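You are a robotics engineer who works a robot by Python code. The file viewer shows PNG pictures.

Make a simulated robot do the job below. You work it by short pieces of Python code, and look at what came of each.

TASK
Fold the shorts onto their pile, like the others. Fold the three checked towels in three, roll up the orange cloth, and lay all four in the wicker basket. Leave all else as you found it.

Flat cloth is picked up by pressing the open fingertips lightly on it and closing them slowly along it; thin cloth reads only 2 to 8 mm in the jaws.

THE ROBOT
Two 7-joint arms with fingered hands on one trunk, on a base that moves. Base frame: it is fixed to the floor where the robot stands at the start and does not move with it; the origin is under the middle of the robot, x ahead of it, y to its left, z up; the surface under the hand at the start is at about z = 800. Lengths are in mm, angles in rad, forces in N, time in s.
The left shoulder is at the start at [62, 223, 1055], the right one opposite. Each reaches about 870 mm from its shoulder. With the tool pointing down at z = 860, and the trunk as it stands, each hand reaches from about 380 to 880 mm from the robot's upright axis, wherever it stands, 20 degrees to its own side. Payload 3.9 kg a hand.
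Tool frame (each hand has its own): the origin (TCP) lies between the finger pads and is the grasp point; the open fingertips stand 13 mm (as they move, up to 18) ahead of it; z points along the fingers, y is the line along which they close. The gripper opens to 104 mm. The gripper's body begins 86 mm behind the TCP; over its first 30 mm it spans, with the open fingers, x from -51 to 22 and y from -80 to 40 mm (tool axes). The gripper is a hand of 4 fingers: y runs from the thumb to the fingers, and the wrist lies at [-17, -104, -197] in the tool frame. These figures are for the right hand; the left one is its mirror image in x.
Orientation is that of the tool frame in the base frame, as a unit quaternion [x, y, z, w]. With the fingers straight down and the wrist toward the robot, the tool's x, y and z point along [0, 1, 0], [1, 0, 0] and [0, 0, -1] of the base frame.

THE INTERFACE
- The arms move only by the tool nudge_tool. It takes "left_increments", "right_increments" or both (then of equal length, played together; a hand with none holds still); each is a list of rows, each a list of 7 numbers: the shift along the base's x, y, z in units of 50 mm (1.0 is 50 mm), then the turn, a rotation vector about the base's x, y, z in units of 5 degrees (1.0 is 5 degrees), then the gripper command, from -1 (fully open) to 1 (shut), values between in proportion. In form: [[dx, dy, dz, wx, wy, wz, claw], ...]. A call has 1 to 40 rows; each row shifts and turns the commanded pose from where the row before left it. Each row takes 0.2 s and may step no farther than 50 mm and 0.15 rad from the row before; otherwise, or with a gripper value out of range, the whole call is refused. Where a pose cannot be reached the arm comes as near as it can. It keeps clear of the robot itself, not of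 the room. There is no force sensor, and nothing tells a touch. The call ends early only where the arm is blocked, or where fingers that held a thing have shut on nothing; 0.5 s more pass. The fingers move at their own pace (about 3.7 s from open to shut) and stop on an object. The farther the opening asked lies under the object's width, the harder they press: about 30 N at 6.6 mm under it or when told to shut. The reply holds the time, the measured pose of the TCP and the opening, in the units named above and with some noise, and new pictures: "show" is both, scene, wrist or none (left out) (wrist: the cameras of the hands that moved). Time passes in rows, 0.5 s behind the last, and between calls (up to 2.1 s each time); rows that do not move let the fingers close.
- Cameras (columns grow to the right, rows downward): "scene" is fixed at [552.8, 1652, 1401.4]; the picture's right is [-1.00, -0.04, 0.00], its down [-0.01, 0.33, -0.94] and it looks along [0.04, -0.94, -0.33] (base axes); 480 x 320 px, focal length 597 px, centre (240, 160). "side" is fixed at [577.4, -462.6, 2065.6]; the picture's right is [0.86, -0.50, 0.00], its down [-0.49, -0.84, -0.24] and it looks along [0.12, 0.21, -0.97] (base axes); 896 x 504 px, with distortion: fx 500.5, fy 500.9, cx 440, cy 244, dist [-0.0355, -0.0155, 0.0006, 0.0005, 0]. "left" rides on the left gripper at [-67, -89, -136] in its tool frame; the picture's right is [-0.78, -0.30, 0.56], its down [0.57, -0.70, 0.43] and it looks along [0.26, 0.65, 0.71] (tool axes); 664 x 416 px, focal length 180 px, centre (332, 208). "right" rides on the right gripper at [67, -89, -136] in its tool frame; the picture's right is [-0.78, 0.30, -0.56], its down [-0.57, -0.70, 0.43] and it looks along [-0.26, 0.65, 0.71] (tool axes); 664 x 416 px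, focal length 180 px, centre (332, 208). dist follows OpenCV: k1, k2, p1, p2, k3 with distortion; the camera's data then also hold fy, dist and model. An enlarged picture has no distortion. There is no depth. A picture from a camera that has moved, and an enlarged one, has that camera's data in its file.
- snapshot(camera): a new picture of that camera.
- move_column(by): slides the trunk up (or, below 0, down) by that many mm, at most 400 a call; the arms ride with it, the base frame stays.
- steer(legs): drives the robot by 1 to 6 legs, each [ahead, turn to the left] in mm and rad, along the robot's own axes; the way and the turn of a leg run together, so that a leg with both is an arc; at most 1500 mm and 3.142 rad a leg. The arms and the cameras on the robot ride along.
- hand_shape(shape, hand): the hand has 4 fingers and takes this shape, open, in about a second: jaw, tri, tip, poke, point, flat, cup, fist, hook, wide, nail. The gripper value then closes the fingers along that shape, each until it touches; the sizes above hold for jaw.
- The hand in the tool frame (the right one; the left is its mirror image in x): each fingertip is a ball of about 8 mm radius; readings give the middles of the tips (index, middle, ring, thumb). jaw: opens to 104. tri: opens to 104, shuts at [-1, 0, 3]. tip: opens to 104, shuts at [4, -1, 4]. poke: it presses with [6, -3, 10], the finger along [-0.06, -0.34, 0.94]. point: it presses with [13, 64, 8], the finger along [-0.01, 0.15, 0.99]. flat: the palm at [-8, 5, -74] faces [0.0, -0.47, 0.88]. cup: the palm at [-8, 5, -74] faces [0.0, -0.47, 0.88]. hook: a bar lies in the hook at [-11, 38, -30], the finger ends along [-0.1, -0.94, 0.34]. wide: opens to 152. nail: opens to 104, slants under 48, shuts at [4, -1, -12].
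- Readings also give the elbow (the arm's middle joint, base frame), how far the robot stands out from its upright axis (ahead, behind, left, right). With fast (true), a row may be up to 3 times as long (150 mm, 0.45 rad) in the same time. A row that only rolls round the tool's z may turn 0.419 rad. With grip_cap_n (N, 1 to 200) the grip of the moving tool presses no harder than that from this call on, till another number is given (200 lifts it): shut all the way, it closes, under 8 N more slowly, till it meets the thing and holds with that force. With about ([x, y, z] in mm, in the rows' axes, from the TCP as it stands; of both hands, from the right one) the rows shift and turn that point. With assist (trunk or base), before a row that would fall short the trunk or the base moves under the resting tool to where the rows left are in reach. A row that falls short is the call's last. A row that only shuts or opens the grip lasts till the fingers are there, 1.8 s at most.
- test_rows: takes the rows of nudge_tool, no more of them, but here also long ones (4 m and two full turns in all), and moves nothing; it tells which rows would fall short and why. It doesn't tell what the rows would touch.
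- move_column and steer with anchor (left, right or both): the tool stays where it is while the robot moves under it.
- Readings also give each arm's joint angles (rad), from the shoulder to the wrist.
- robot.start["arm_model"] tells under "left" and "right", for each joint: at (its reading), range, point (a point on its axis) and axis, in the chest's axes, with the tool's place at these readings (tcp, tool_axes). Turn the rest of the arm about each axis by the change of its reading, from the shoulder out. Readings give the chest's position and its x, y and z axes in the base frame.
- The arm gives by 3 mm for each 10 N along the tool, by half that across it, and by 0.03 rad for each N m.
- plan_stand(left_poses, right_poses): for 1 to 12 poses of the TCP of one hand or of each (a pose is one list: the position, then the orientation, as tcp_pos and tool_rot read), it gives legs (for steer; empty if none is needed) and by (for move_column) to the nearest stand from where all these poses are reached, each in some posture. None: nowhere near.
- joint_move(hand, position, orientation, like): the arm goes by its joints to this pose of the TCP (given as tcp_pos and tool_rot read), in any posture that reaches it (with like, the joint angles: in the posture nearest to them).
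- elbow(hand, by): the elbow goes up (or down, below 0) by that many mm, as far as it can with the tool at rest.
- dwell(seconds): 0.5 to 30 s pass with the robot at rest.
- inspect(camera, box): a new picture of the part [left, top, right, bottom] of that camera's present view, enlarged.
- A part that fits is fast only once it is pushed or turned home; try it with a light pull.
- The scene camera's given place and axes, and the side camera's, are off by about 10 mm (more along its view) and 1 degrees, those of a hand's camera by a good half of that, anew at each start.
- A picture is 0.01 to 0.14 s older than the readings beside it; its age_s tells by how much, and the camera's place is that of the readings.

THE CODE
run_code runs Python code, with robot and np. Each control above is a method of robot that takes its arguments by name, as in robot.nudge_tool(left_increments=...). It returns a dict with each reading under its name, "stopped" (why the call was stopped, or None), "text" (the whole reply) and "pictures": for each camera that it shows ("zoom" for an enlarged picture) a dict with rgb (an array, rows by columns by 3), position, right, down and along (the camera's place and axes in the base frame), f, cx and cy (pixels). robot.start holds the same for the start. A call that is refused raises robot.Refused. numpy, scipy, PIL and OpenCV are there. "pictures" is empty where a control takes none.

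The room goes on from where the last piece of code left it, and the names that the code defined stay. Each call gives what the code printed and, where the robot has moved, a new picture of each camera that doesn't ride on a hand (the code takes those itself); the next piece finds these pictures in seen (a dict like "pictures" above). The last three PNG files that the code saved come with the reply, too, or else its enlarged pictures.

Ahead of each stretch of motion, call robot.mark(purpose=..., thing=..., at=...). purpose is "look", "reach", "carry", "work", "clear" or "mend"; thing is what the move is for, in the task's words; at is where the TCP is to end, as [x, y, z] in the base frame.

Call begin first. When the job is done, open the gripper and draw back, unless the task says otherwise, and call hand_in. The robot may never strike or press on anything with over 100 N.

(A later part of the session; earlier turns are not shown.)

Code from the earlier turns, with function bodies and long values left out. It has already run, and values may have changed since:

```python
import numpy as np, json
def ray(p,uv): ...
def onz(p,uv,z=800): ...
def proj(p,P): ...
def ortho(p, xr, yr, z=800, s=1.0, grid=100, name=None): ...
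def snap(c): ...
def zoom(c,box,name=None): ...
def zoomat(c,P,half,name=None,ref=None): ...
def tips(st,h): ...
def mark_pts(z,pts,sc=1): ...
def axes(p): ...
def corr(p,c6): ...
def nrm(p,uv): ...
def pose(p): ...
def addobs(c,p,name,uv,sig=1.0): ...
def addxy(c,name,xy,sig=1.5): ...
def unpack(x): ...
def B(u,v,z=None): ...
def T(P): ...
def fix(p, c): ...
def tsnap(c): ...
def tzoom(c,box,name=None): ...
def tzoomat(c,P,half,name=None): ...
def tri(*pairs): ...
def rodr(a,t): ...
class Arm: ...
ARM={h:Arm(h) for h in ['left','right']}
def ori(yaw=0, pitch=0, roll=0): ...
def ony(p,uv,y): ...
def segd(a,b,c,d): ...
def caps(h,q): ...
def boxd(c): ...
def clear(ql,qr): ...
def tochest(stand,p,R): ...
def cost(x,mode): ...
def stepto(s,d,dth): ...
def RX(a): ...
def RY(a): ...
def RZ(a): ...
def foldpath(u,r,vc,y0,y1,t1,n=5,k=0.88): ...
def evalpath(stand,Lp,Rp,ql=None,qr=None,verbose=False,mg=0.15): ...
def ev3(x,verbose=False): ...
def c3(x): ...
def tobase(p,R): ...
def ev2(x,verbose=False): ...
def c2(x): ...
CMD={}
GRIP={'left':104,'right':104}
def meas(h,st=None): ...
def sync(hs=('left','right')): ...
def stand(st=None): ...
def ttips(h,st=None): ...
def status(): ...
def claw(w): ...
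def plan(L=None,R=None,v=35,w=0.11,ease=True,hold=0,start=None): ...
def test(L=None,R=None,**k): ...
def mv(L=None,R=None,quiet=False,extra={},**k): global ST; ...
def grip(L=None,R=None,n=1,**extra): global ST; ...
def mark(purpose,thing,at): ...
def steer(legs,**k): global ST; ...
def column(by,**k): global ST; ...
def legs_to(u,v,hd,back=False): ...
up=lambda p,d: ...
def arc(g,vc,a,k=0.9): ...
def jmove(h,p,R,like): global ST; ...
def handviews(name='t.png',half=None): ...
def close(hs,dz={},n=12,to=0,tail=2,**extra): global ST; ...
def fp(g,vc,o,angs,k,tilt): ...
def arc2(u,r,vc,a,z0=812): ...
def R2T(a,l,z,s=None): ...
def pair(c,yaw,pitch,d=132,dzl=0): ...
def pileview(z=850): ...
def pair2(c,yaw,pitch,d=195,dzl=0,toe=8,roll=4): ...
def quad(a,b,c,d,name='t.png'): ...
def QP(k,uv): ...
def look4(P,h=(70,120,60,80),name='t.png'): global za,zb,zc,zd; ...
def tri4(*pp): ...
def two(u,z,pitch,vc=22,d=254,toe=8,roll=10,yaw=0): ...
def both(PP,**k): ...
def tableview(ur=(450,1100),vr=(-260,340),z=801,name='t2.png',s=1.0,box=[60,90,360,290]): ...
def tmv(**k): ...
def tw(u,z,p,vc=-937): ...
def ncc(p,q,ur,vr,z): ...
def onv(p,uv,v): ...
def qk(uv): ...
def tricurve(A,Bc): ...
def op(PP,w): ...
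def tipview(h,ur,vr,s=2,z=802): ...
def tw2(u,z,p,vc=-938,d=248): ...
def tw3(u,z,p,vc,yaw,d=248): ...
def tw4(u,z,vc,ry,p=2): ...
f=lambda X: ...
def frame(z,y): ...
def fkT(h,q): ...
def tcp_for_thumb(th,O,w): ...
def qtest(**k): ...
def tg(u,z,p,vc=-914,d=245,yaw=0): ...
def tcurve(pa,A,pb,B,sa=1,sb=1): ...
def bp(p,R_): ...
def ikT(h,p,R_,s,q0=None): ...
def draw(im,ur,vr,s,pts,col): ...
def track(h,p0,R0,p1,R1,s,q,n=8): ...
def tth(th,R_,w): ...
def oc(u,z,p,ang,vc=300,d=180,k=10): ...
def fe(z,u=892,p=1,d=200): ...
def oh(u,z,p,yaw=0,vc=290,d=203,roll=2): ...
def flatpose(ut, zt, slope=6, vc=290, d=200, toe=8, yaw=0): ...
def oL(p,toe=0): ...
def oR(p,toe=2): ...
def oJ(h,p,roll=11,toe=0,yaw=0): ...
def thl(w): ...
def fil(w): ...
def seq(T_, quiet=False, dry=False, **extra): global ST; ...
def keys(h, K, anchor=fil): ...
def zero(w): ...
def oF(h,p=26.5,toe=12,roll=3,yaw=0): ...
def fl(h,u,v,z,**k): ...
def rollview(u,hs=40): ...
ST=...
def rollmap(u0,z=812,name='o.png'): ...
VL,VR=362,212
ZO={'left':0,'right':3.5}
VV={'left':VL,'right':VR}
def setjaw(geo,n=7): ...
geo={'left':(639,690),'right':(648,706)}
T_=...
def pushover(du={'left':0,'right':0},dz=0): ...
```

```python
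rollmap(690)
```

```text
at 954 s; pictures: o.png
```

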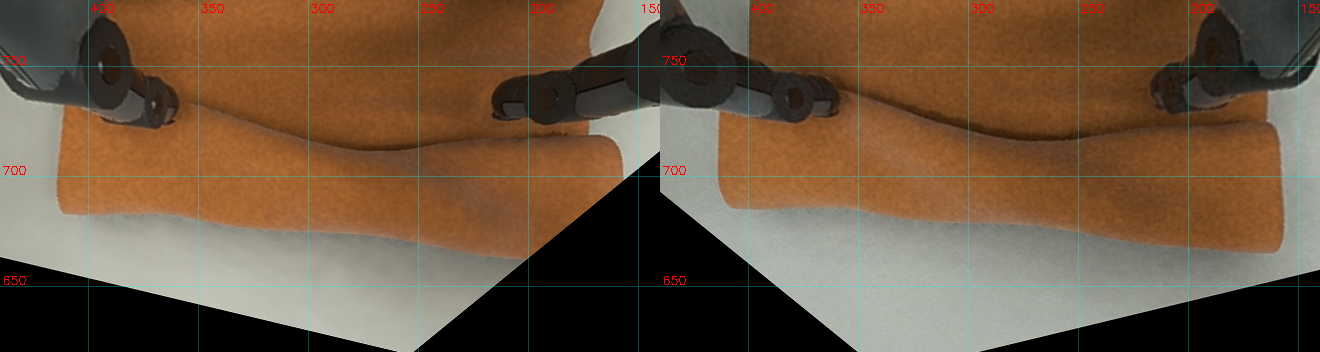

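```python
def hop(h,r_,f_,top=850):
    w=(f_-r_)+9; th=CMD[h][0]+CMD[h][1].apply(thl(GRIP[h])); z=ZO[h]
    return keys(h,[(3,(th[0]-6,VV[h],top+z),oJ(h,-3),min(w,GRIP[h]+14)),(3,(r_-8,VV[h],top-4+z),oJ(h,3),w),(3,(r_-12,VV[h],808.5+z),oJ(h,6),w)],anchor=thl)
mark('mend','orange cloth',(722,212,831))
seq({'right':hop('right',669,722)},quiet=True)
seq({'right':keys('right',[(7,(670,VR,812),oJ('right',14),28)],anchor=thl)},quiet=True)
seq({'right':keys('right',[(3,(697,VR,821),oJ('right',6),20),(8,(724,VR,831),oJ('right',-40),20)],anchor=zero)})
print(ttips('right'))
rollview(715,35)
```

```text
t 961.6 stand [ 199.9  326.1   -0.3 1327.3] stopped None
left [758.7 362.8 824.6] err [-0.5  0.5  0.5] rot err 0.6 w 43.1 q [ 0.79  0.65 -1.46  1.52  0.39 -0.81  1.58] tipz [818.2 814.4 814.4 825.5]
right [724.4 212.1 830.9] err [ 0.4  0.1 -0.1] rot err 0.4 w 21.6 q [ 0.57  0.43 -0.76  1.29  0.86 -1.41  0.76] tipz [818.2 814.1 813.9 841.2]
[[736.272 220.789 818.244]
 [733.94  201.517 814.12 ]
 [734.346 181.865 813.851]
 [708.259 212.889 841.191]]
at 962 s; pictures: scene, side, t.png
```

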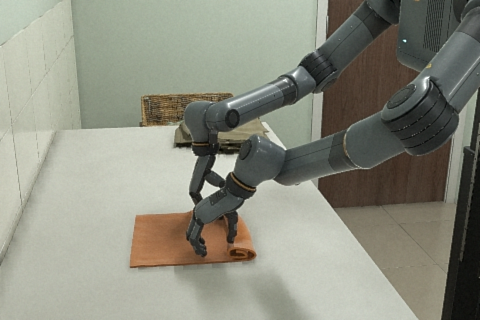

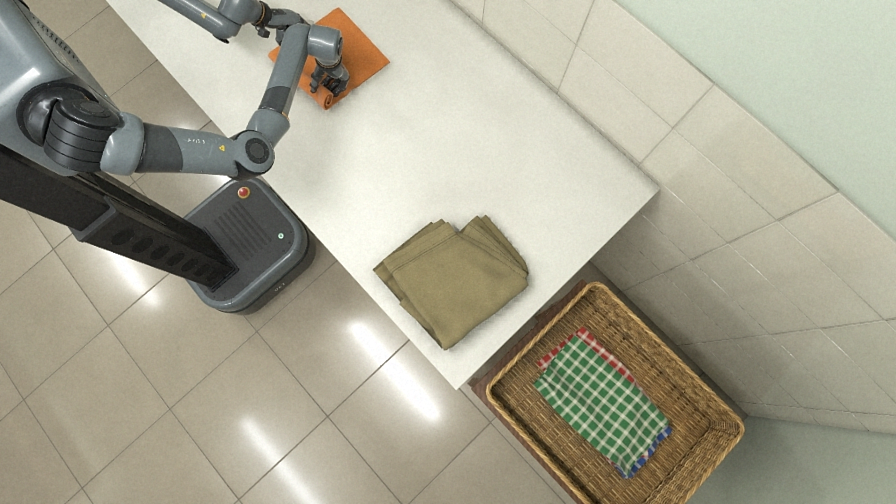

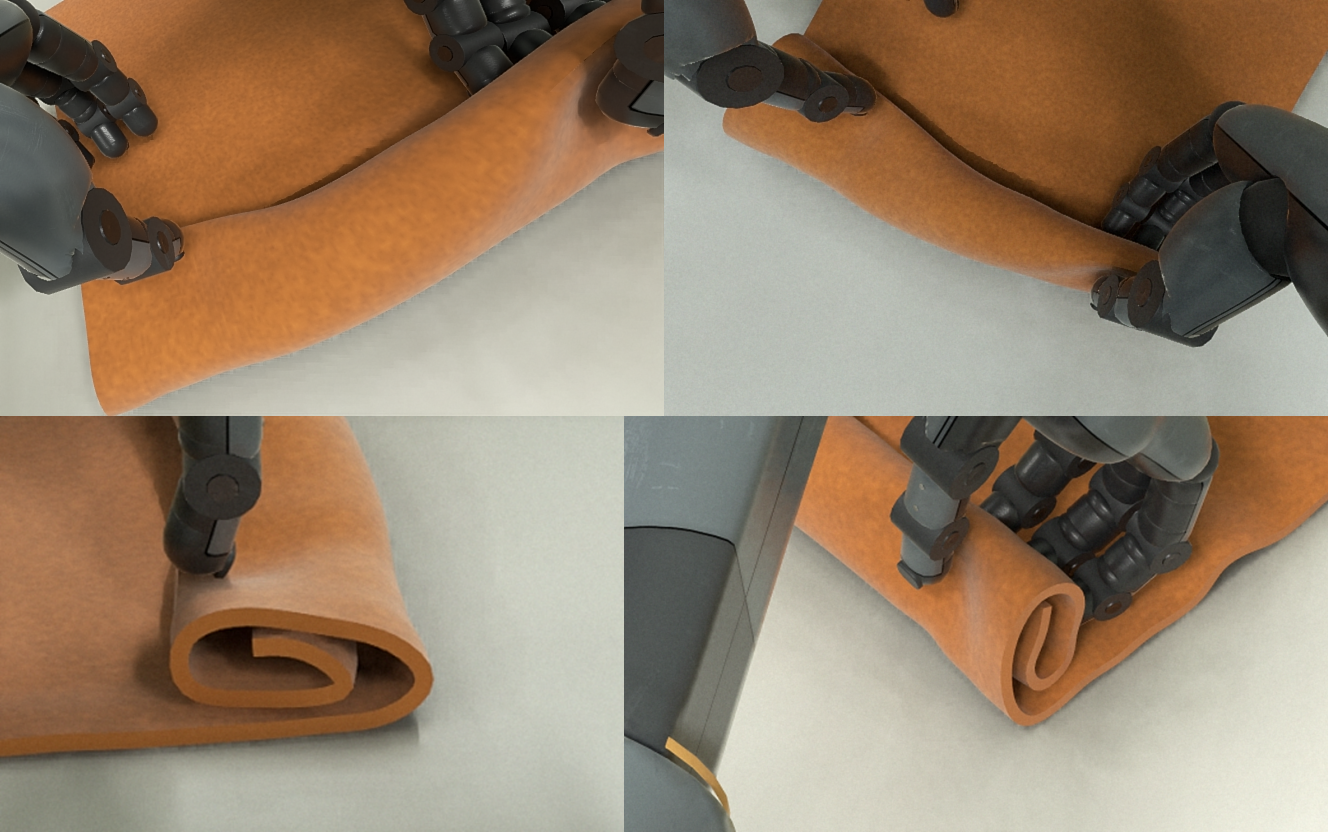

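```python
GRIP['right']=21
T_={'right':keys('right',[(3,(711,VR,841),oJ('right',-27),30),(4,(722,VR,834),oJ('right',-13),40),(3,(730,VR,829),oJ('right',-6),44)],anchor=thl)}
print([np.round(x[0]+x[1].apply(fil(x[2])))[[0,2]].tolist() for x in T_['right']])
seq(T_)
rollmap(710); rollview(715,35)
```

```text
[[741.0, 816.0], [747.0, 817.0], [752.0, 818.0], [758.0, 818.0], [765.0, 818.0], [771.0, 819.0], [778.0, 819.0], [782.0, 820.0], [787.0, 820.0], [791.0, 821.0]]
t 964.0 stand [ 199.8  326.    -0.3 1327. ] stopped None
left [758.7 362.8 824.6] err [-0.5  0.5  0.5] rot err 0.6 w 43.1 q [ 0.79  0.66 -1.46  1.53  0.39 -0.81  1.58] tipz [818.2 814.4 814.4 825.5]
right [761.2 211.9 827.7] err [0.2 0.2 0.1] rot err 0.7 w 44.0 q [ 0.32  0.53 -0.81  1.56  0.29 -0.93  0.96] tipz [822.5 818.3 817.5 828.5]
at 964 s; pictures: scene, side, o.png, t.png
```

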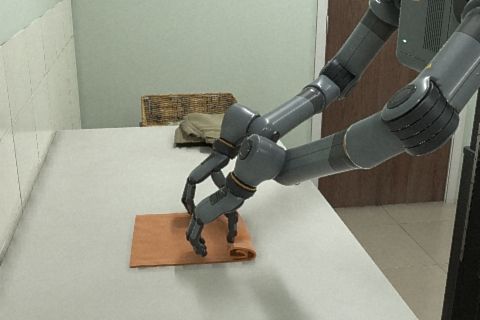

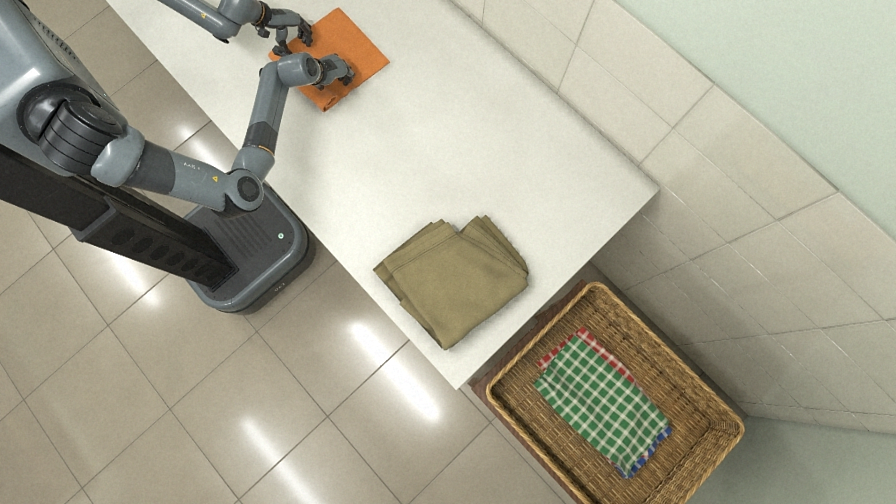

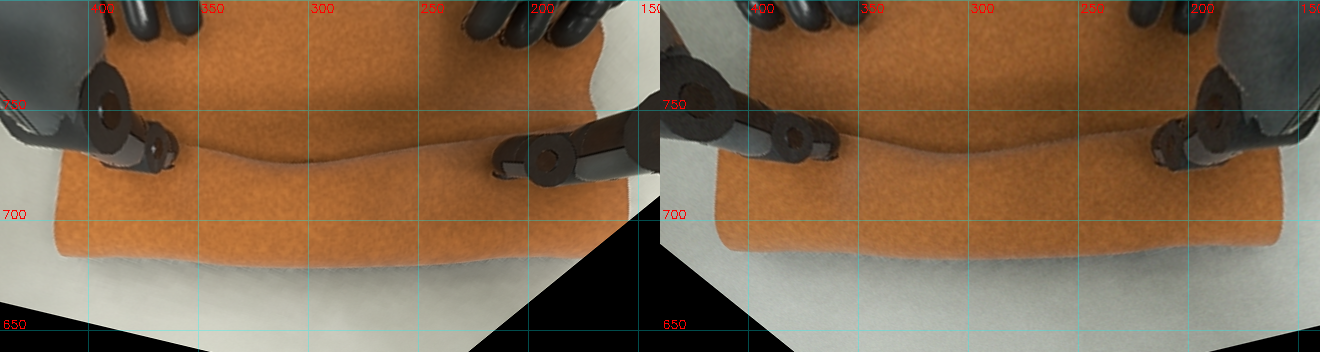

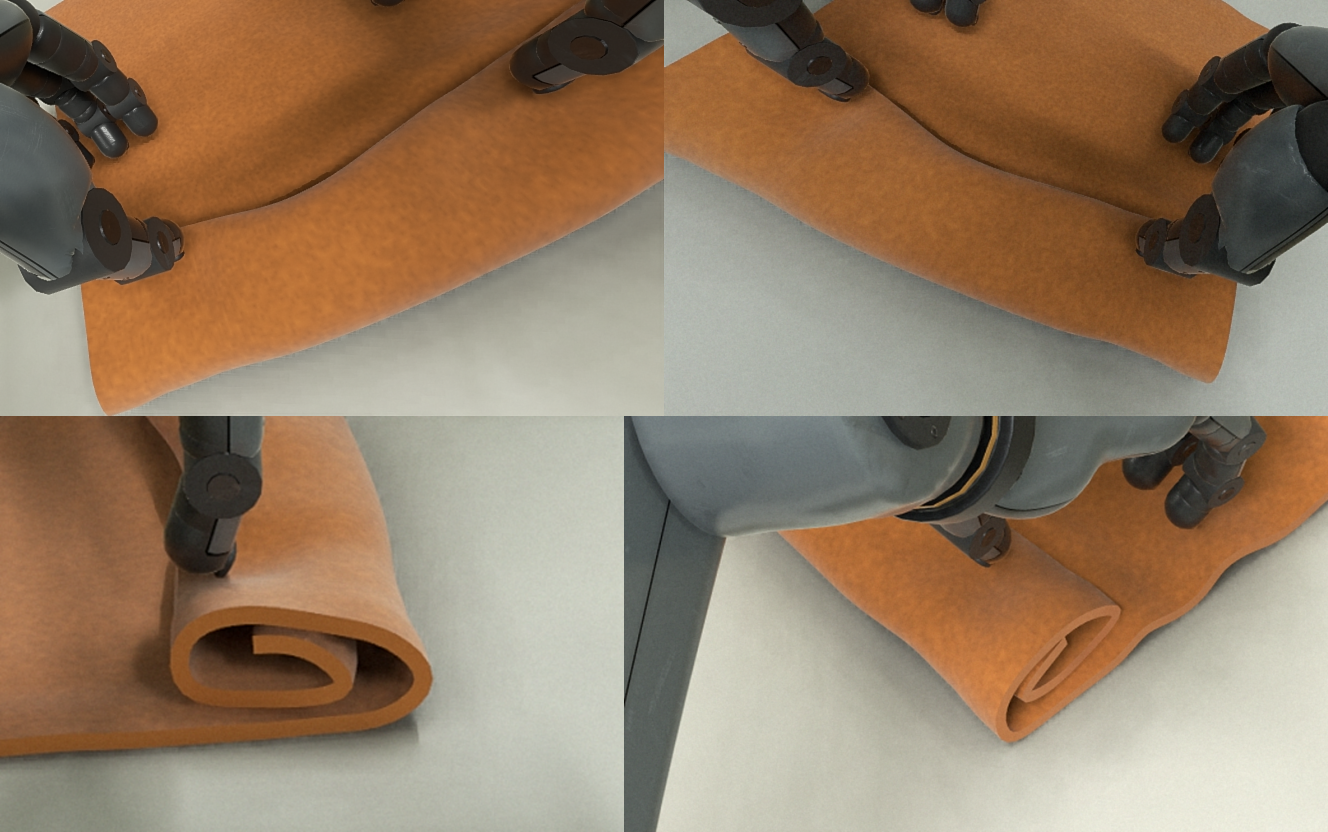

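```python
def chain(h,parts):
    c0,g0=CMD[h],GRIP[h]; out=[]
    for fn in parts:
        X=fn(h); out+=X; CMD[h]=(X[-1][0],X[-1][1]); GRIP[h]=X[-1][2]
    CMD[h],GRIP[h]=c0,g0
    return out
def cyc(h,r_,f_,w1=32,w2=25,adv=55,zt=830,top=850):
    z=ZO[h]
    return chain(h,[lambda h:hop(h,r_,f_,top),
        lambda h:keys(h,[(7,(r_+1,VV[h],808.7+z),oJ(h,14),w1)],anchor=thl),
        lambda h:keys(h,[(3,(r_+12+w1/2,VV[h],818+z),oJ(h,6),w2),(8,(r_+adv,VV[h],zt+z),oJ(h,-40),w2)],anchor=zero)])
mark('work','orange cloth',(740,287,831))
seq({'left':cyc('left',682,735),'right':cyc('right',688,745)})
print(ttips('left')); print(ttips('right'))
rollview(735,35)
```

```text
t 970.0 stand [ 199.5  326.1   -0.3 1326.5] stopped None
left [736.3 363.1 830.5] err [-0.7  1.1  0.5] rot err 0.4 w 14.8 q [ 1.    0.5  -1.42  1.22  1.35 -1.05  1.02] tipz [818.3 815.8 819.6 838.3]
right [743.  211.8 833.3] err [ 0.  -0.2 -0.2] rot err 0.3 w 17.4 q [ 0.64  0.42 -0.78  1.2   0.9  -1.38  0.73] tipz [821.3 818.2 821.1 841.2]
[[745.585 353.494 818.303]
 [743.729 373.27  815.832]
 [740.367 392.291 819.64 ]
 [723.544 362.178 838.336]]
[[754.34  219.964 821.267]
 [752.502 201.808 818.172]
 [746.88  181.813 821.141]
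 [729.039 212.754 841.218]]
at 970 s; pictures: scene, side, t.png
```

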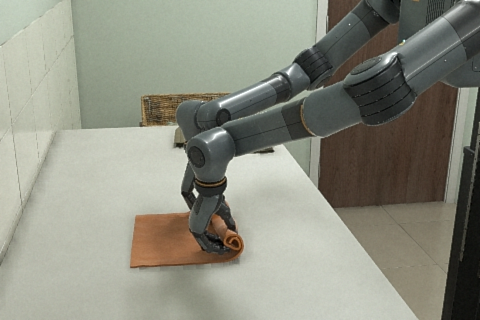

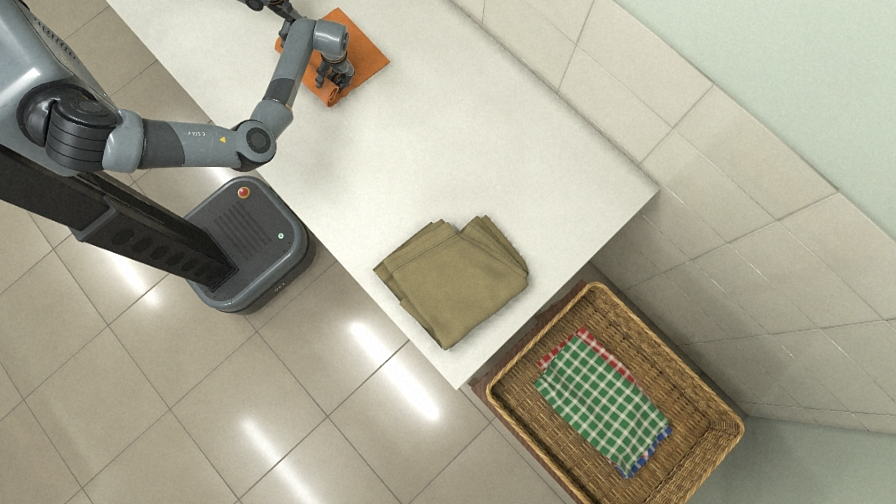

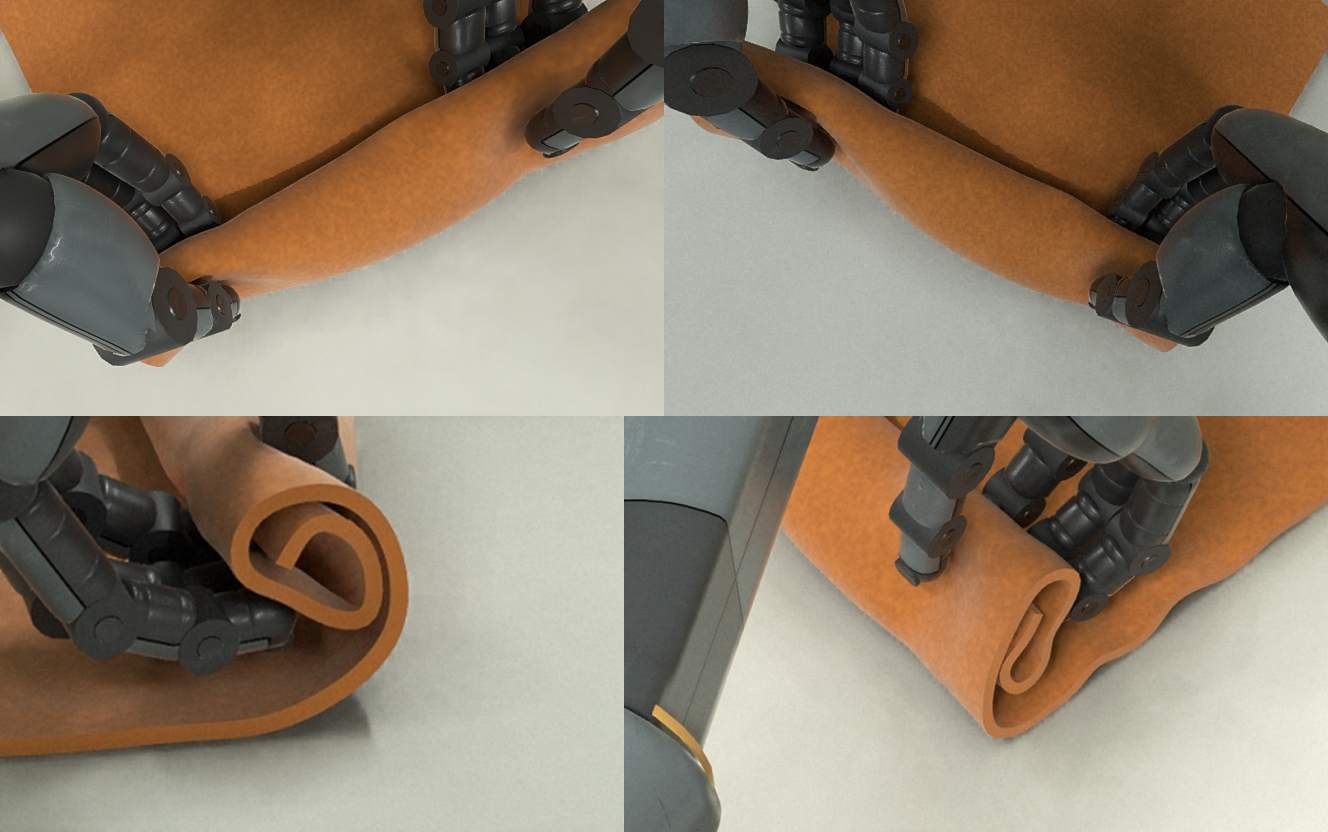

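```python
def laydown(adv=24,zend=829,w=46):
    T_={}
    for h in ('left','right'):
        GRIP[h]=float(ST[h+'_width']); th=CMD[h][0]+CMD[h][1].apply(thl(GRIP[h])); z=ZO[h]
        T_[h]=keys(h,[(3,(th[0]+5,VV[h],max(839+z,th[2]-1)),oJ(h,-28),GRIP[h]+12),(4,(th[0]+16,VV[h],zend+5+z),oJ(h,-14),w-5),(3,(th[0]+adv,VV[h],zend+z),oJ(h,-7),w)],anchor=thl)
    return T_
T_=laydown()
print([np.round(x[0]+x[1].apply(fil(x[2])))[[0,2]].tolist() for x in T_['left']])
seq(T_)
rollmap(740); rollview(745,35)
```

```text
[[753.0, 816.0], [759.0, 816.0], [766.0, 817.0], [773.0, 817.0], [781.0, 817.0], [788.0, 817.0], [796.0, 818.0], [800.0, 818.0], [805.0, 819.0], [810.0, 819.0]]
t 972.5 stand [ 199.8  326.1   -0.3 1326.2] stopped None
left [778.2 363.3 827.7] err [-1.1  0.9  0.7] rot err 0.5 w 45.6 q [ 0.86  0.64 -1.5   1.47  0.45 -0.77  1.58] tipz [821.4 817.4 816.7 828.4]
right [784.4 212.2 831.1] err [0.2 0.5 0.6] rot err 0.5 w 44.8 q [ 0.41  0.52 -0.83  1.48  0.37 -0.93  0.94] tipz [826.1 821.7 821.7 831.6]
at 973 s; pictures: scene, side, o.png, t.png
```

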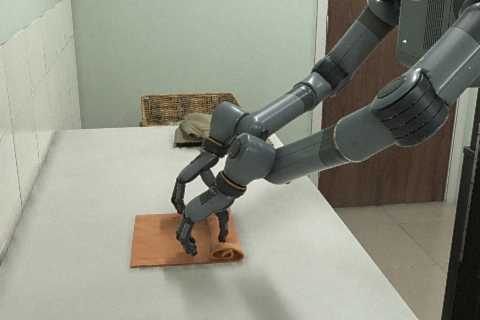

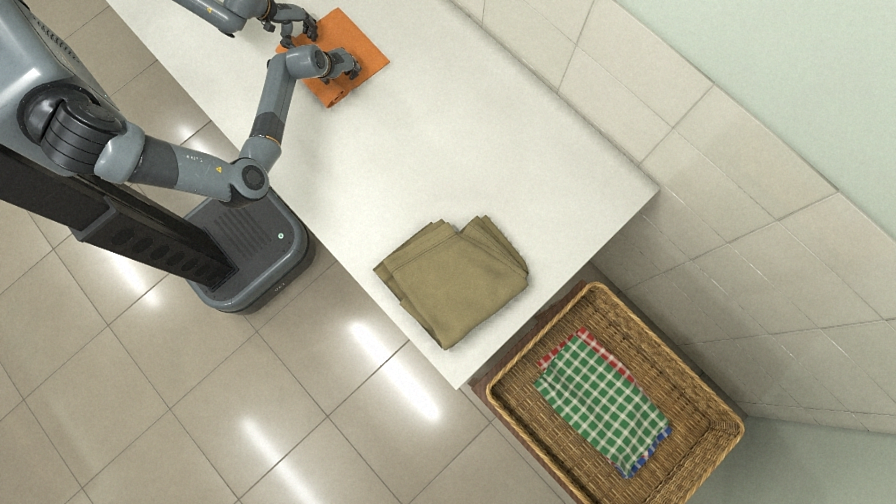

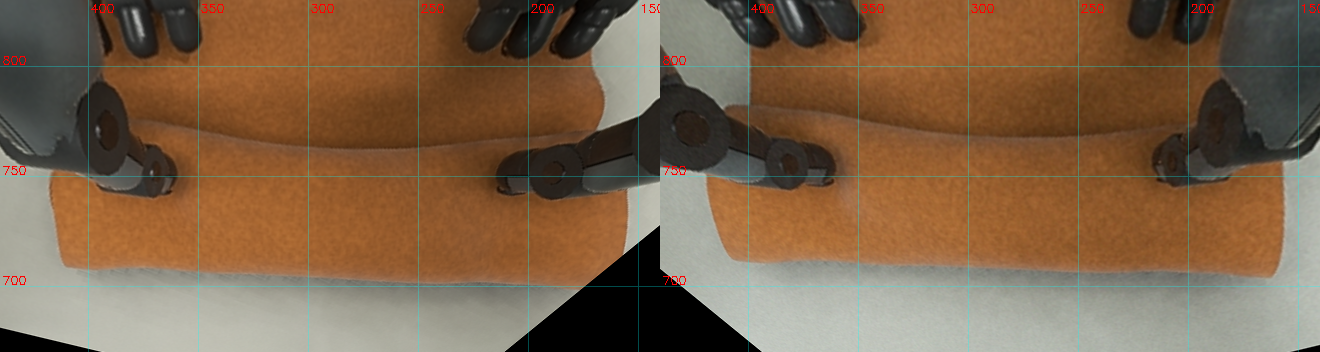

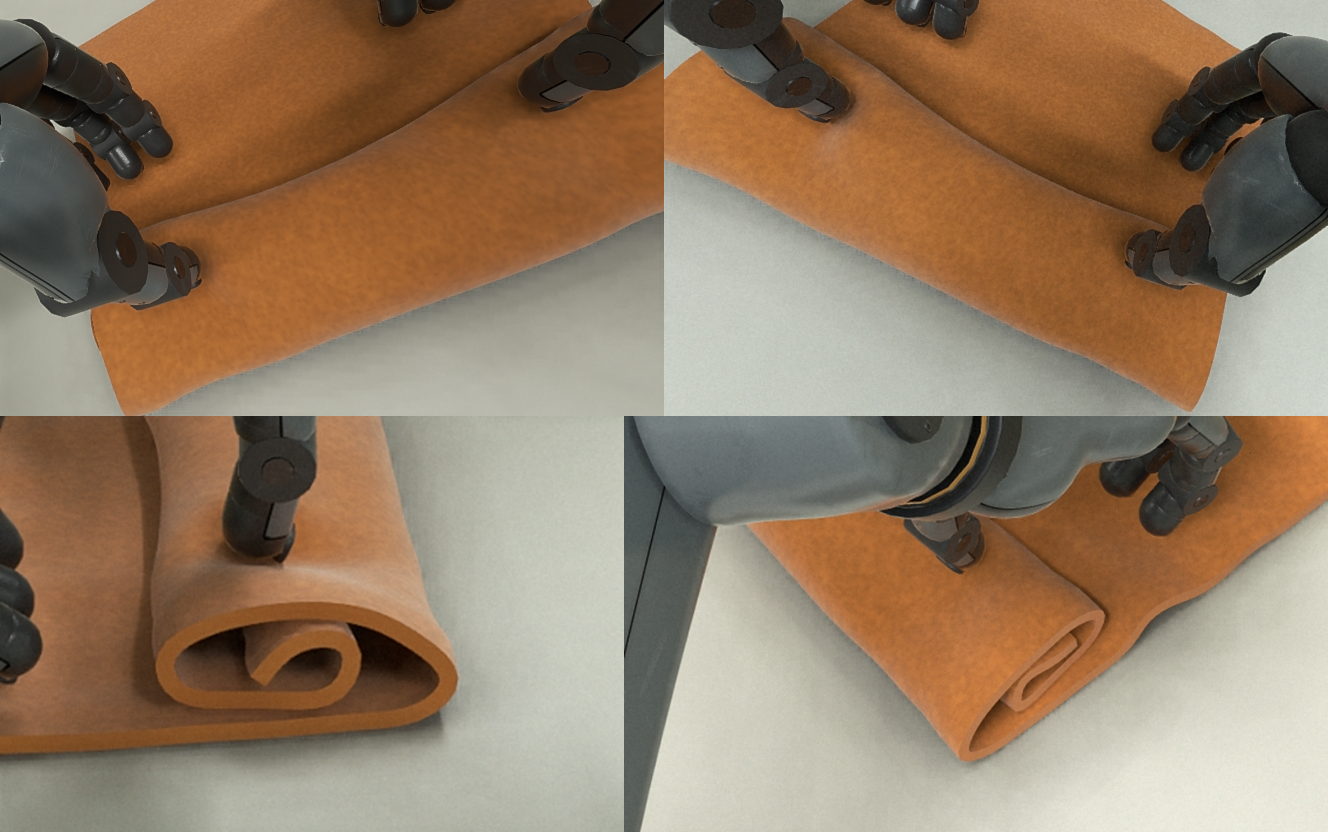

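```python
def dig(h,cr,f_,top=848):
    w=(f_-cr)+10; th=CMD[h][0]+CMD[h][1].apply(thl(GRIP[h])); z=ZO[h]
    return keys(h,[(3,(th[0]-8,VV[h],top+z),oJ(h,-3),min(w,GRIP[h]+12)),(2,(cr-12,VV[h],top-6+z),oJ(h,1),w),(4,(cr-12,VV[h],815+z),oJ(h,3),w)],anchor=thl)
mark('work','orange cloth',(745,287,820))
T_={h:chain(h,[lambda h:dig(h,cr,f_),lambda h:keys(h,[(6,(cr-7,VV[h],814+ZO[h]),oJ(h,10),32)],anchor=thl)]) for h,cr,f_ in (('left',728,775),('right',728,775))}
seq(T_)
print(ttips('left')); print(ttips('right'))
rollview(740,35)
```

```text
t 976.8 stand [ 200.   326.1   -0.3 1325.6] stopped None
left [745.1 363.6 820.8] err [-0.1  1.3  0.6] rot err 0.6 w 17.6 q [ 0.63  0.67 -1.46  1.55 -0.23 -0.81  1.92] tipz [820.6 818.  816.  816.5]
right [745.9 212.7 823.5] err [ 0.6  1.  -0.2] rot err 0.6 w 32.2 q [ 0.11  0.51 -0.79  1.6  -0.2  -0.67  1.17] tipz [825.  820.9 821.7 816.6]
[[760.602 355.371 820.563]
 [763.747 373.018 818.007]
 [758.985 394.082 816.043]
 [731.359 363.146 816.541]]
[[769.863 221.894 825.046]
 [770.876 203.149 820.944]
 [770.67  180.623 821.699]
 [721.611 213.878 816.555]]
at 977 s; pictures: scene, side, t.png
```

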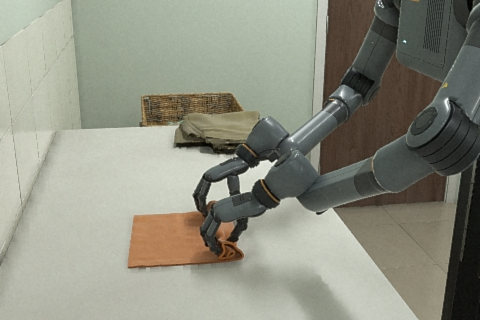

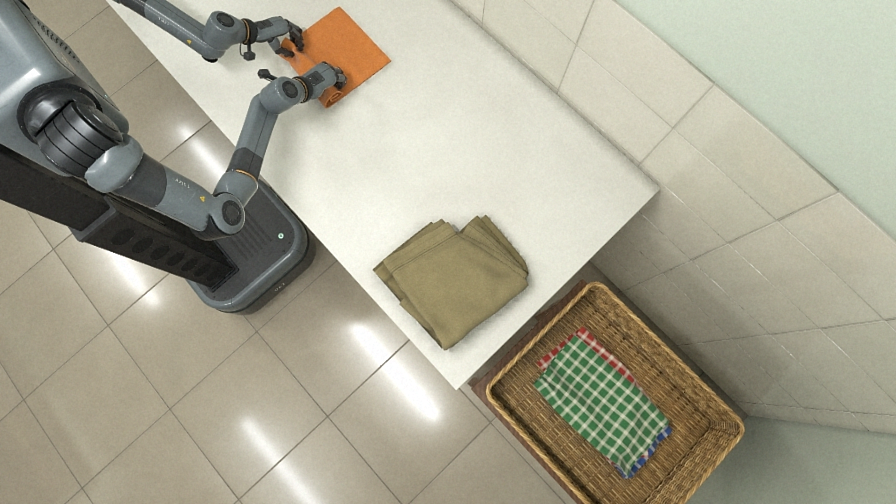

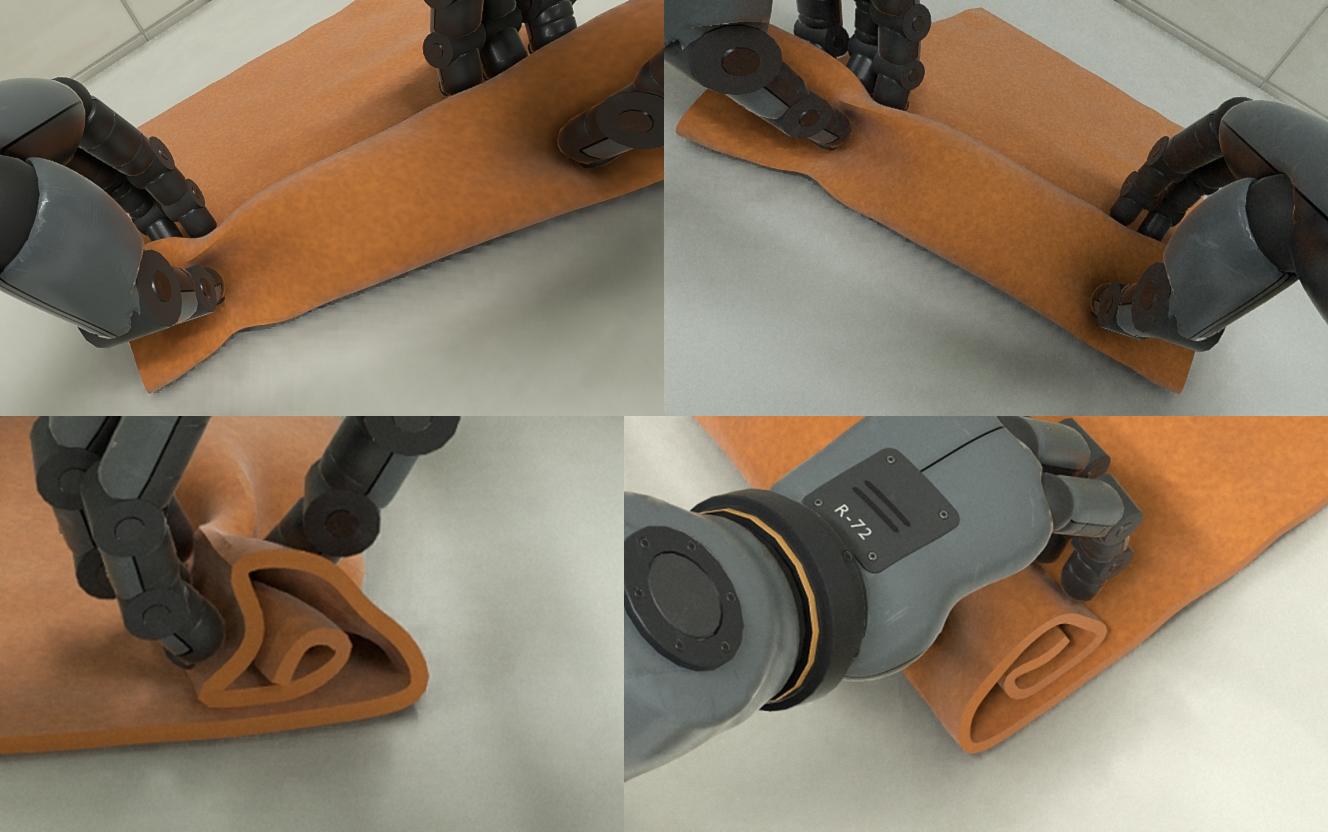

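```python
GRIP['left']=18
T_={'left':keys('left',[(2,(747,VL,821),oJ('left',6),28),(7,(759,VL,827),oJ('left',-30),28)],anchor=zero),
    'right':keys('right',[(2,(748,VR,824),oJ('right',6),29),(7,(760,VR,830.5),oJ('right',-30),29)],anchor=zero)}
seq(T_)
print(ttips('left')); print(ttips('right'))
rollview(750,35)
```

```text
t 979.2 stand [ 200.6  325.9   -0.3 1326.6] stopped None
left [759.3 363.1 827.4] err [0.3 1.1 0.4] rot err 0.4 w 28.0 q [ 1.    0.55 -1.49  1.3   1.18 -0.91  1.15] tipz [815.  811.3 810.2 835.5]
right [760.6 212.9 830.4] err [ 0.6  0.9 -0.1] rot err 0.4 w 18.2 q [ 0.58  0.46 -0.81  1.3   0.78 -1.24  0.78] tipz [820.6 816.4 819.3 835.9]
[[776.279 353.314 814.959]
 [775.422 373.6   811.318]
 [774.178 393.161 810.194]
 [738.526 362.739 835.494]]
[[774.094 221.698 820.564]
 [772.032 203.03  816.417]
 [768.269 183.893 819.283]
 [744.699 213.235 835.857]]
at 979 s; pictures: scene, side, t.png
```

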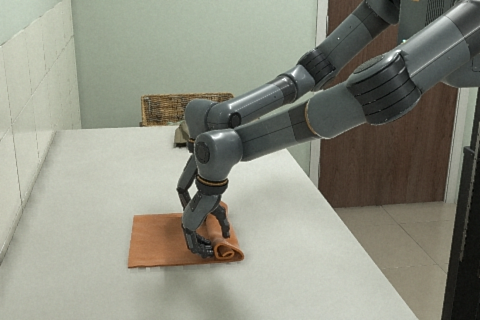

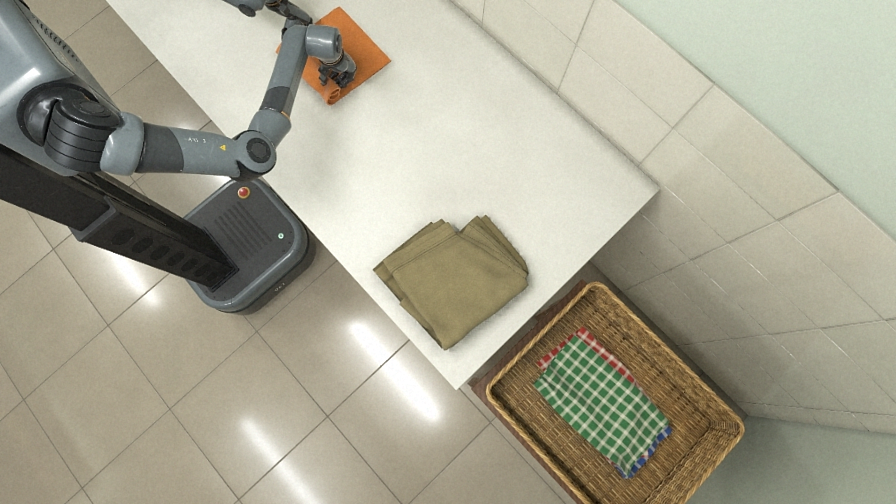

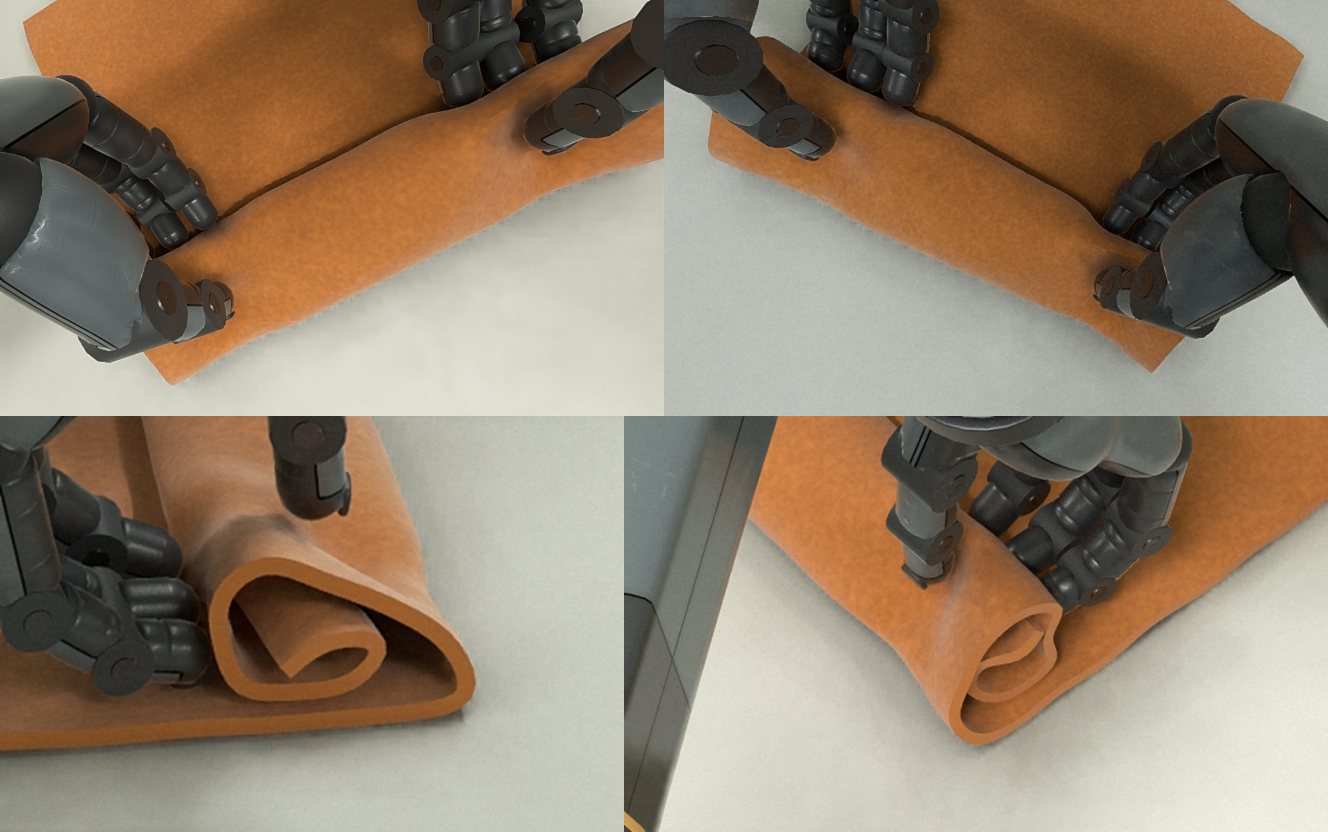

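```python
s_=stand()
def wristlow(h,q,s=None):
    s=s or s_
    t,Rc,P,A=ARM[h].fk(np.array(q)); G=RZ(s[2]); W=np.array([s[0],s[1],s[3]])+G.apply(P[5]); ax=G.apply(A[5])*(1 if h=='left' else -1)
    hz=np.sqrt(1-ax[2]**2)
    return min(W[2]+97*ax[2]-19*hz,W[2]+85*ax[2]-36*hz)
print(wristlow('left',[0.5,0.58,-1.61,1.33,-0.9,-0.89,2.26]),wristlow('right',[-0.16,0.37,-0.58,1.33,-1.71,-0.22,2.14]))
for p_ in (20,23,26):
  for toe in (12,4):
    o=[]
    for h,v_,q in (('left',352,[0.5,0.58,-1.61,1.33,-0.9,-0.89,2.26]),('right',222,[-0.16,0.37,-0.58,1.33,-1.71,-0.22,2.14])):
        oo=[]
        for ut in (770,850,930,980):
            x=fl(h,ut,v_,826,p=p_,toe=toe); q,e=ikT(h,x[0],x[1],s_,q); oo.append('%d(%d)'%(wristlow(h,q),e))
        o.append(oo)
    print(p_,toe,o)
```

```text
809.619464220699 803.6961973198263
20 12 [['833(0)', '833(0)', '835(0)', '844(0)'], ['829(0)', '829(0)', '829(0)', '831(0)']]
20 4 [['832(0)', '832(0)', '833(0)', '836(0)'], ['831(0)', '831(0)', '831(0)', '829(0)']]
23 12 [['820(0)', '821(0)', '825(0)', '846(0)'], ['813(0)', '814(0)', '815(0)', '826(0)']]
23 4 [['819(0)', '819(0)', '821(0)', '830(0)'], ['813(0)', '815(0)', '814(0)', '825(0)']]
26 12 [['807(0)', '809(0)', '816(0)', '838(8)'], ['804(0)', '806(0)', '822(0)', '841(14)']]
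26 4 [['805(0)', '806(0)', '810(0)', '834(0)'], ['801(0)', '800(0)', '806(0)', '825(0)']]
at 979 s; pictures: none, as the robot has not moved
```

```python
import inspect as _ins
print(status())
rollview(745)
```

```text
t 979.2 stand [ 200.6  325.9   -0.3 1326.6] stopped None
left [759.3 363.1 827.4] err [0.3 1.1 0.4] rot err 0.4 w 28.0 q [ 1.    0.55 -1.49  1.3   1.18 -0.91  1.15] tipz [815.  811.3 810.2 835.5]
right [760.6 212.9 830.4] err [ 0.6  0.9 -0.1] rot err 0.4 w 18.2 q [ 0.58  0.46 -0.81  1.3   0.78 -1.24  0.78] tipz [820.6 816.4 819.3 835.9]
None
at 979 s; pictures: t.png
```

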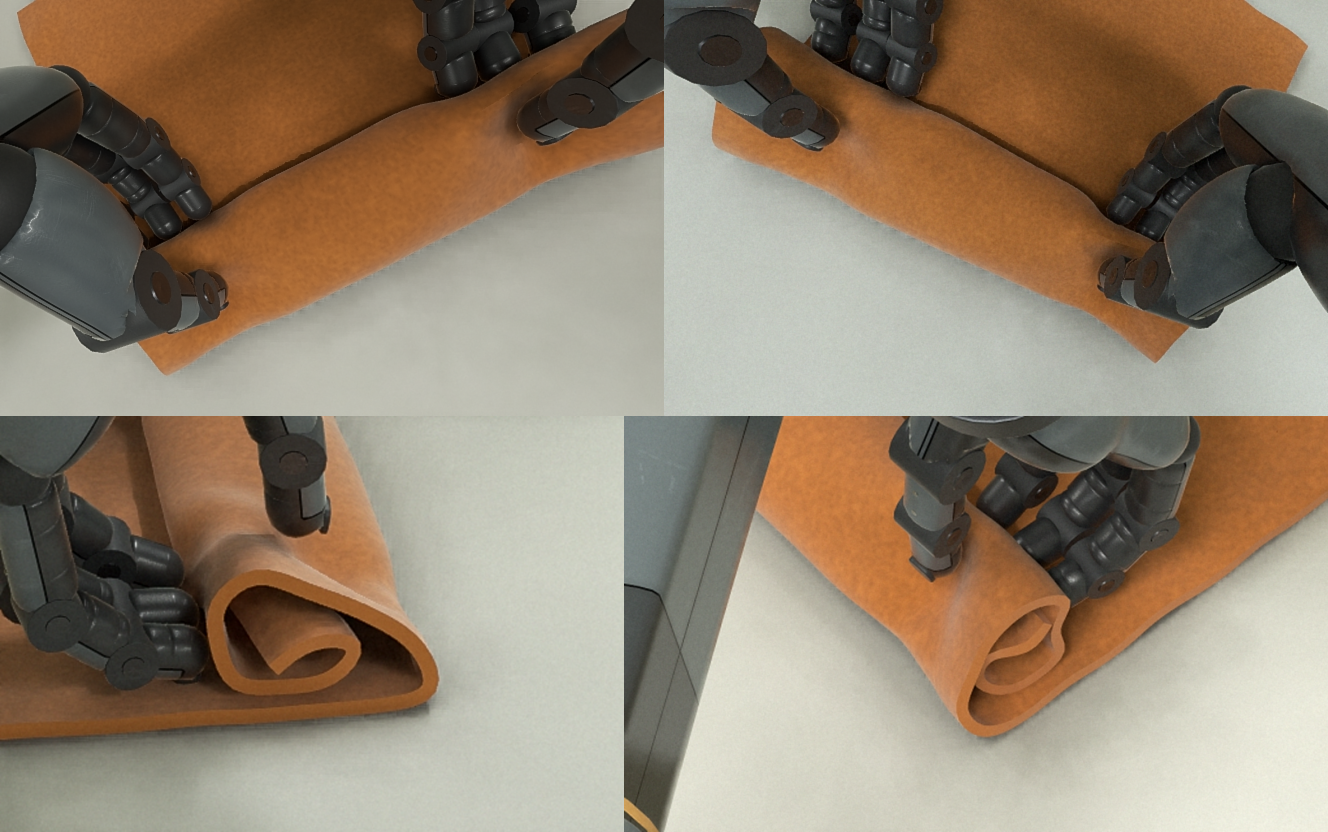

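```python
import dis
for h in ['left','right']:
    r=fl(h,800,352 if h=='left' else 222,830,p=20)
    print(h,r[0] if isinstance(r,tuple) else r, len(r))
    R_=oF(h,20)
    print(type(R_), np.round(R_.as_matrix() if hasattr(R_,'as_matrix') else R_,3))
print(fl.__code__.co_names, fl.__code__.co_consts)
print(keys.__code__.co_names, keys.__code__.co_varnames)
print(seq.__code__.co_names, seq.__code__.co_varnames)
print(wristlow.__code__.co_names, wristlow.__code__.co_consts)
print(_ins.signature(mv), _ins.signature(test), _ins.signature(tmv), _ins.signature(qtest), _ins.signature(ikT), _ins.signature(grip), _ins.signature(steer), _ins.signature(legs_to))
print(thl(28), fil(28), thl(18), fil(18))
print(CMD, GRIP)
print([k for k in ST.keys()])
for k in globals().copy():
    if k.upper()==k and not k.startswith('_') and len(k)<6: print(k, end=' ')
```

```text
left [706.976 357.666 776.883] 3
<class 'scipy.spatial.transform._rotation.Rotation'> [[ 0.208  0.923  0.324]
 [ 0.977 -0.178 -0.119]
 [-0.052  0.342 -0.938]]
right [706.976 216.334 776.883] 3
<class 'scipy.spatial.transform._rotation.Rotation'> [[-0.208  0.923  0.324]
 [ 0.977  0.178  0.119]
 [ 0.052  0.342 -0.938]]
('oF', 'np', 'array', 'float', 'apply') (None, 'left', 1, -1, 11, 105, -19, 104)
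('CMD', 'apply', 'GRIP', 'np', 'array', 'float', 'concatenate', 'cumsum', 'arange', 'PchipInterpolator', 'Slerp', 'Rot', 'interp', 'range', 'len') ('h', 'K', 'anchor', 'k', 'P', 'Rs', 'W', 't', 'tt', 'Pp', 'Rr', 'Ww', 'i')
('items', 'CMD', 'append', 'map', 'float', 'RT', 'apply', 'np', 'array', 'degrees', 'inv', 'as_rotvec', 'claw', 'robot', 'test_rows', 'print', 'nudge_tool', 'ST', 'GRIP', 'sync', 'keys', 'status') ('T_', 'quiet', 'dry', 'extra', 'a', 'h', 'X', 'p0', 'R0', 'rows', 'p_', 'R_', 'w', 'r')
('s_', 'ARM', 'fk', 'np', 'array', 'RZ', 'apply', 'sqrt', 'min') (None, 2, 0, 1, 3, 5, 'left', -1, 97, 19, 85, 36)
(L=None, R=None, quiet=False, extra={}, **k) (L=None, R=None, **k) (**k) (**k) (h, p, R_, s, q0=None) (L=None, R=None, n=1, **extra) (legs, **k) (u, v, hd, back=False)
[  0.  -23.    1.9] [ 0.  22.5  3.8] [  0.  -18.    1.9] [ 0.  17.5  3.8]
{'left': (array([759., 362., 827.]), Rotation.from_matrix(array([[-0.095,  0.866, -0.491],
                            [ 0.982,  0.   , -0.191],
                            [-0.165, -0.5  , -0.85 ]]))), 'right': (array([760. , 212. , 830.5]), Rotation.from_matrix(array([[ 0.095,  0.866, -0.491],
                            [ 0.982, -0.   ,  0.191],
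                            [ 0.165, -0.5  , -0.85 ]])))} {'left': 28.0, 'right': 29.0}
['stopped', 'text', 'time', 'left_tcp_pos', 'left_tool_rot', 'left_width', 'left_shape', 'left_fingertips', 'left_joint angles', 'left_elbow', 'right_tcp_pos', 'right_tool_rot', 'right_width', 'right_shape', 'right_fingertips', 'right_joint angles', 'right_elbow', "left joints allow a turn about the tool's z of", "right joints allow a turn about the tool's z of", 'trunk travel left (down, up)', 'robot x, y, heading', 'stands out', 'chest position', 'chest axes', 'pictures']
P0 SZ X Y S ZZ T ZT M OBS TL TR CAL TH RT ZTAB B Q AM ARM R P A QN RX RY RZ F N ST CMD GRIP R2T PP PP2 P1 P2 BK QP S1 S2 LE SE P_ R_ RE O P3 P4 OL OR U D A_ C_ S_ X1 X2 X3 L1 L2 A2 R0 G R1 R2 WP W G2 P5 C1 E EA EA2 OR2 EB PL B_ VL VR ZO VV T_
at 979 s; pictures: none, as the robot has not moved
```

```python
mark('work','orange cloth',[700,358,790])
h='left'
th=CMD[h][0]+CMD[h][1].apply(thl(28)); print(th, ttips(h))
Rend=oF(h,16)
K=[(4,th+[3,0,0],oJ(h,-20),48),(3,th+[0,3,18],oJ(h,-10,9,3),62),(6,np.array([690,372,850.]),Rend,90)]
X=keys(h,K,anchor=thl)
for p_,R_,w in X: print(np.round(p_), round(float(w)), np.round(p_+R_.apply(fil(w))))
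seq({h:X},dry=True)
```

```text
[738.149 361.637 836.885] [[776.279 353.314 814.959]
 [775.422 373.6   811.318]
 [774.178 393.161 810.194]
 [738.526 362.739 835.494]]
[763. 362. 827.] 33 [784. 361. 812.]
[767. 362. 827.] 38 [790. 361. 812.]
[770. 362. 827.] 43 [796. 361. 812.]
[773. 362. 827.] 48 [802. 361. 813.]
[775. 362. 833.] 53 [807. 361. 820.]
[777. 362. 843.] 57 [812. 360. 831.]
[778. 363. 850.] 62 [816. 360. 839.]
[777. 363. 853.] 67 [819. 359. 845.]
[774. 363. 856.] 71 [818. 358. 851.]
[769. 363. 859.] 76 [815. 357. 857.]
[761. 363. 862.] 81 [810. 355. 864.]
[752. 362. 864.] 85 [802. 354. 871.]
[740. 362. 867.] 90 [792. 352. 878.]
every row is in reach
left fingertips at the last pose, as now bent (base frame): [[664.0, 509.0, 870.0], [664.0, 529.0, 869.0], [663.0, 549.0, 871.0], [622.0, 517.0, 859.0]]
at 979 s; pictures: scene, side
```

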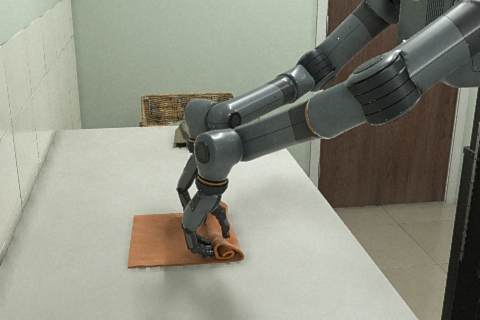

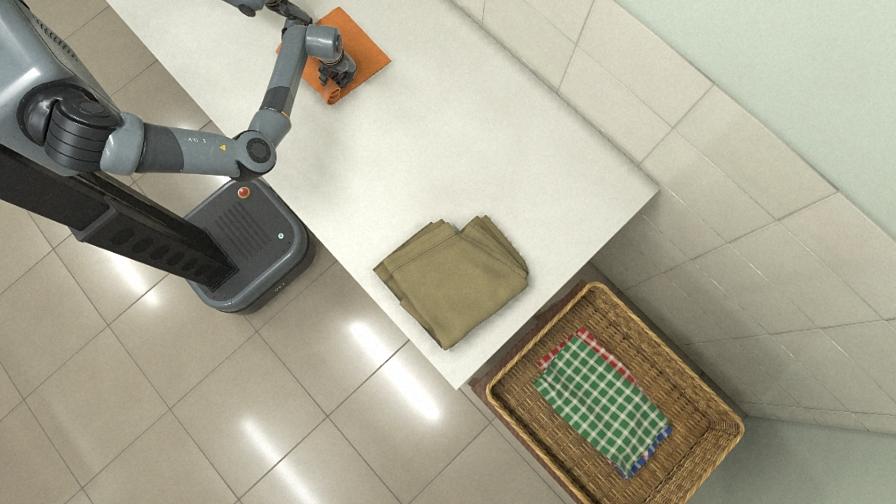

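```python
seq({h:X})
r=robot.hand_shape(shape='flat',hand='left'); ST.update(r); GRIP['left']=104.
print(status()); print(ttips('left'))
rollview(745)
```

```text
t 982.4 stand [ 199.8  326.    -0.3 1325.9] stopped None
left [739.9 362.5 868.2] err [-0.6  0.3  1.5] rot err 0.3 w 88.5 q [ 0.7   0.77 -1.52  1.71 -0.3  -0.87  1.8 ] tipz [879.2 878.4 880.6 850.4]
right [760.2 212.6 830.7] err [0.2 0.6 0.2] rot err 0.6 w 18.2 q [ 0.58  0.46 -0.81  1.31  0.78 -1.24  0.78] tipz [820.9 816.8 819.7 836.1]
t 983.3 stand [ 200.1  326.    -0.3 1325.9] stopped None
left [740.  362.6 868. ] err [-0.4  0.5  1.3] rot err 0.3 w 96.0 q [ 0.7   0.77 -1.52  1.71 -0.3  -0.86  1.8 ] tipz [918.1 910.6 906.2 928.2]
right [760.4 212.6 830.6] err [0.4 0.6 0.1] rot err 0.6 w 18.2 q [ 0.58  0.46 -0.81  1.31  0.78 -1.24  0.78] tipz [820.8 816.7 819.6 836. ]
None
[[819.732 332.188 918.129]
 [835.56  356.029 910.623]
 [828.946 385.49  906.216]
 [768.002 310.595 928.247]]
at 983 s; pictures: scene, side, t.png
```

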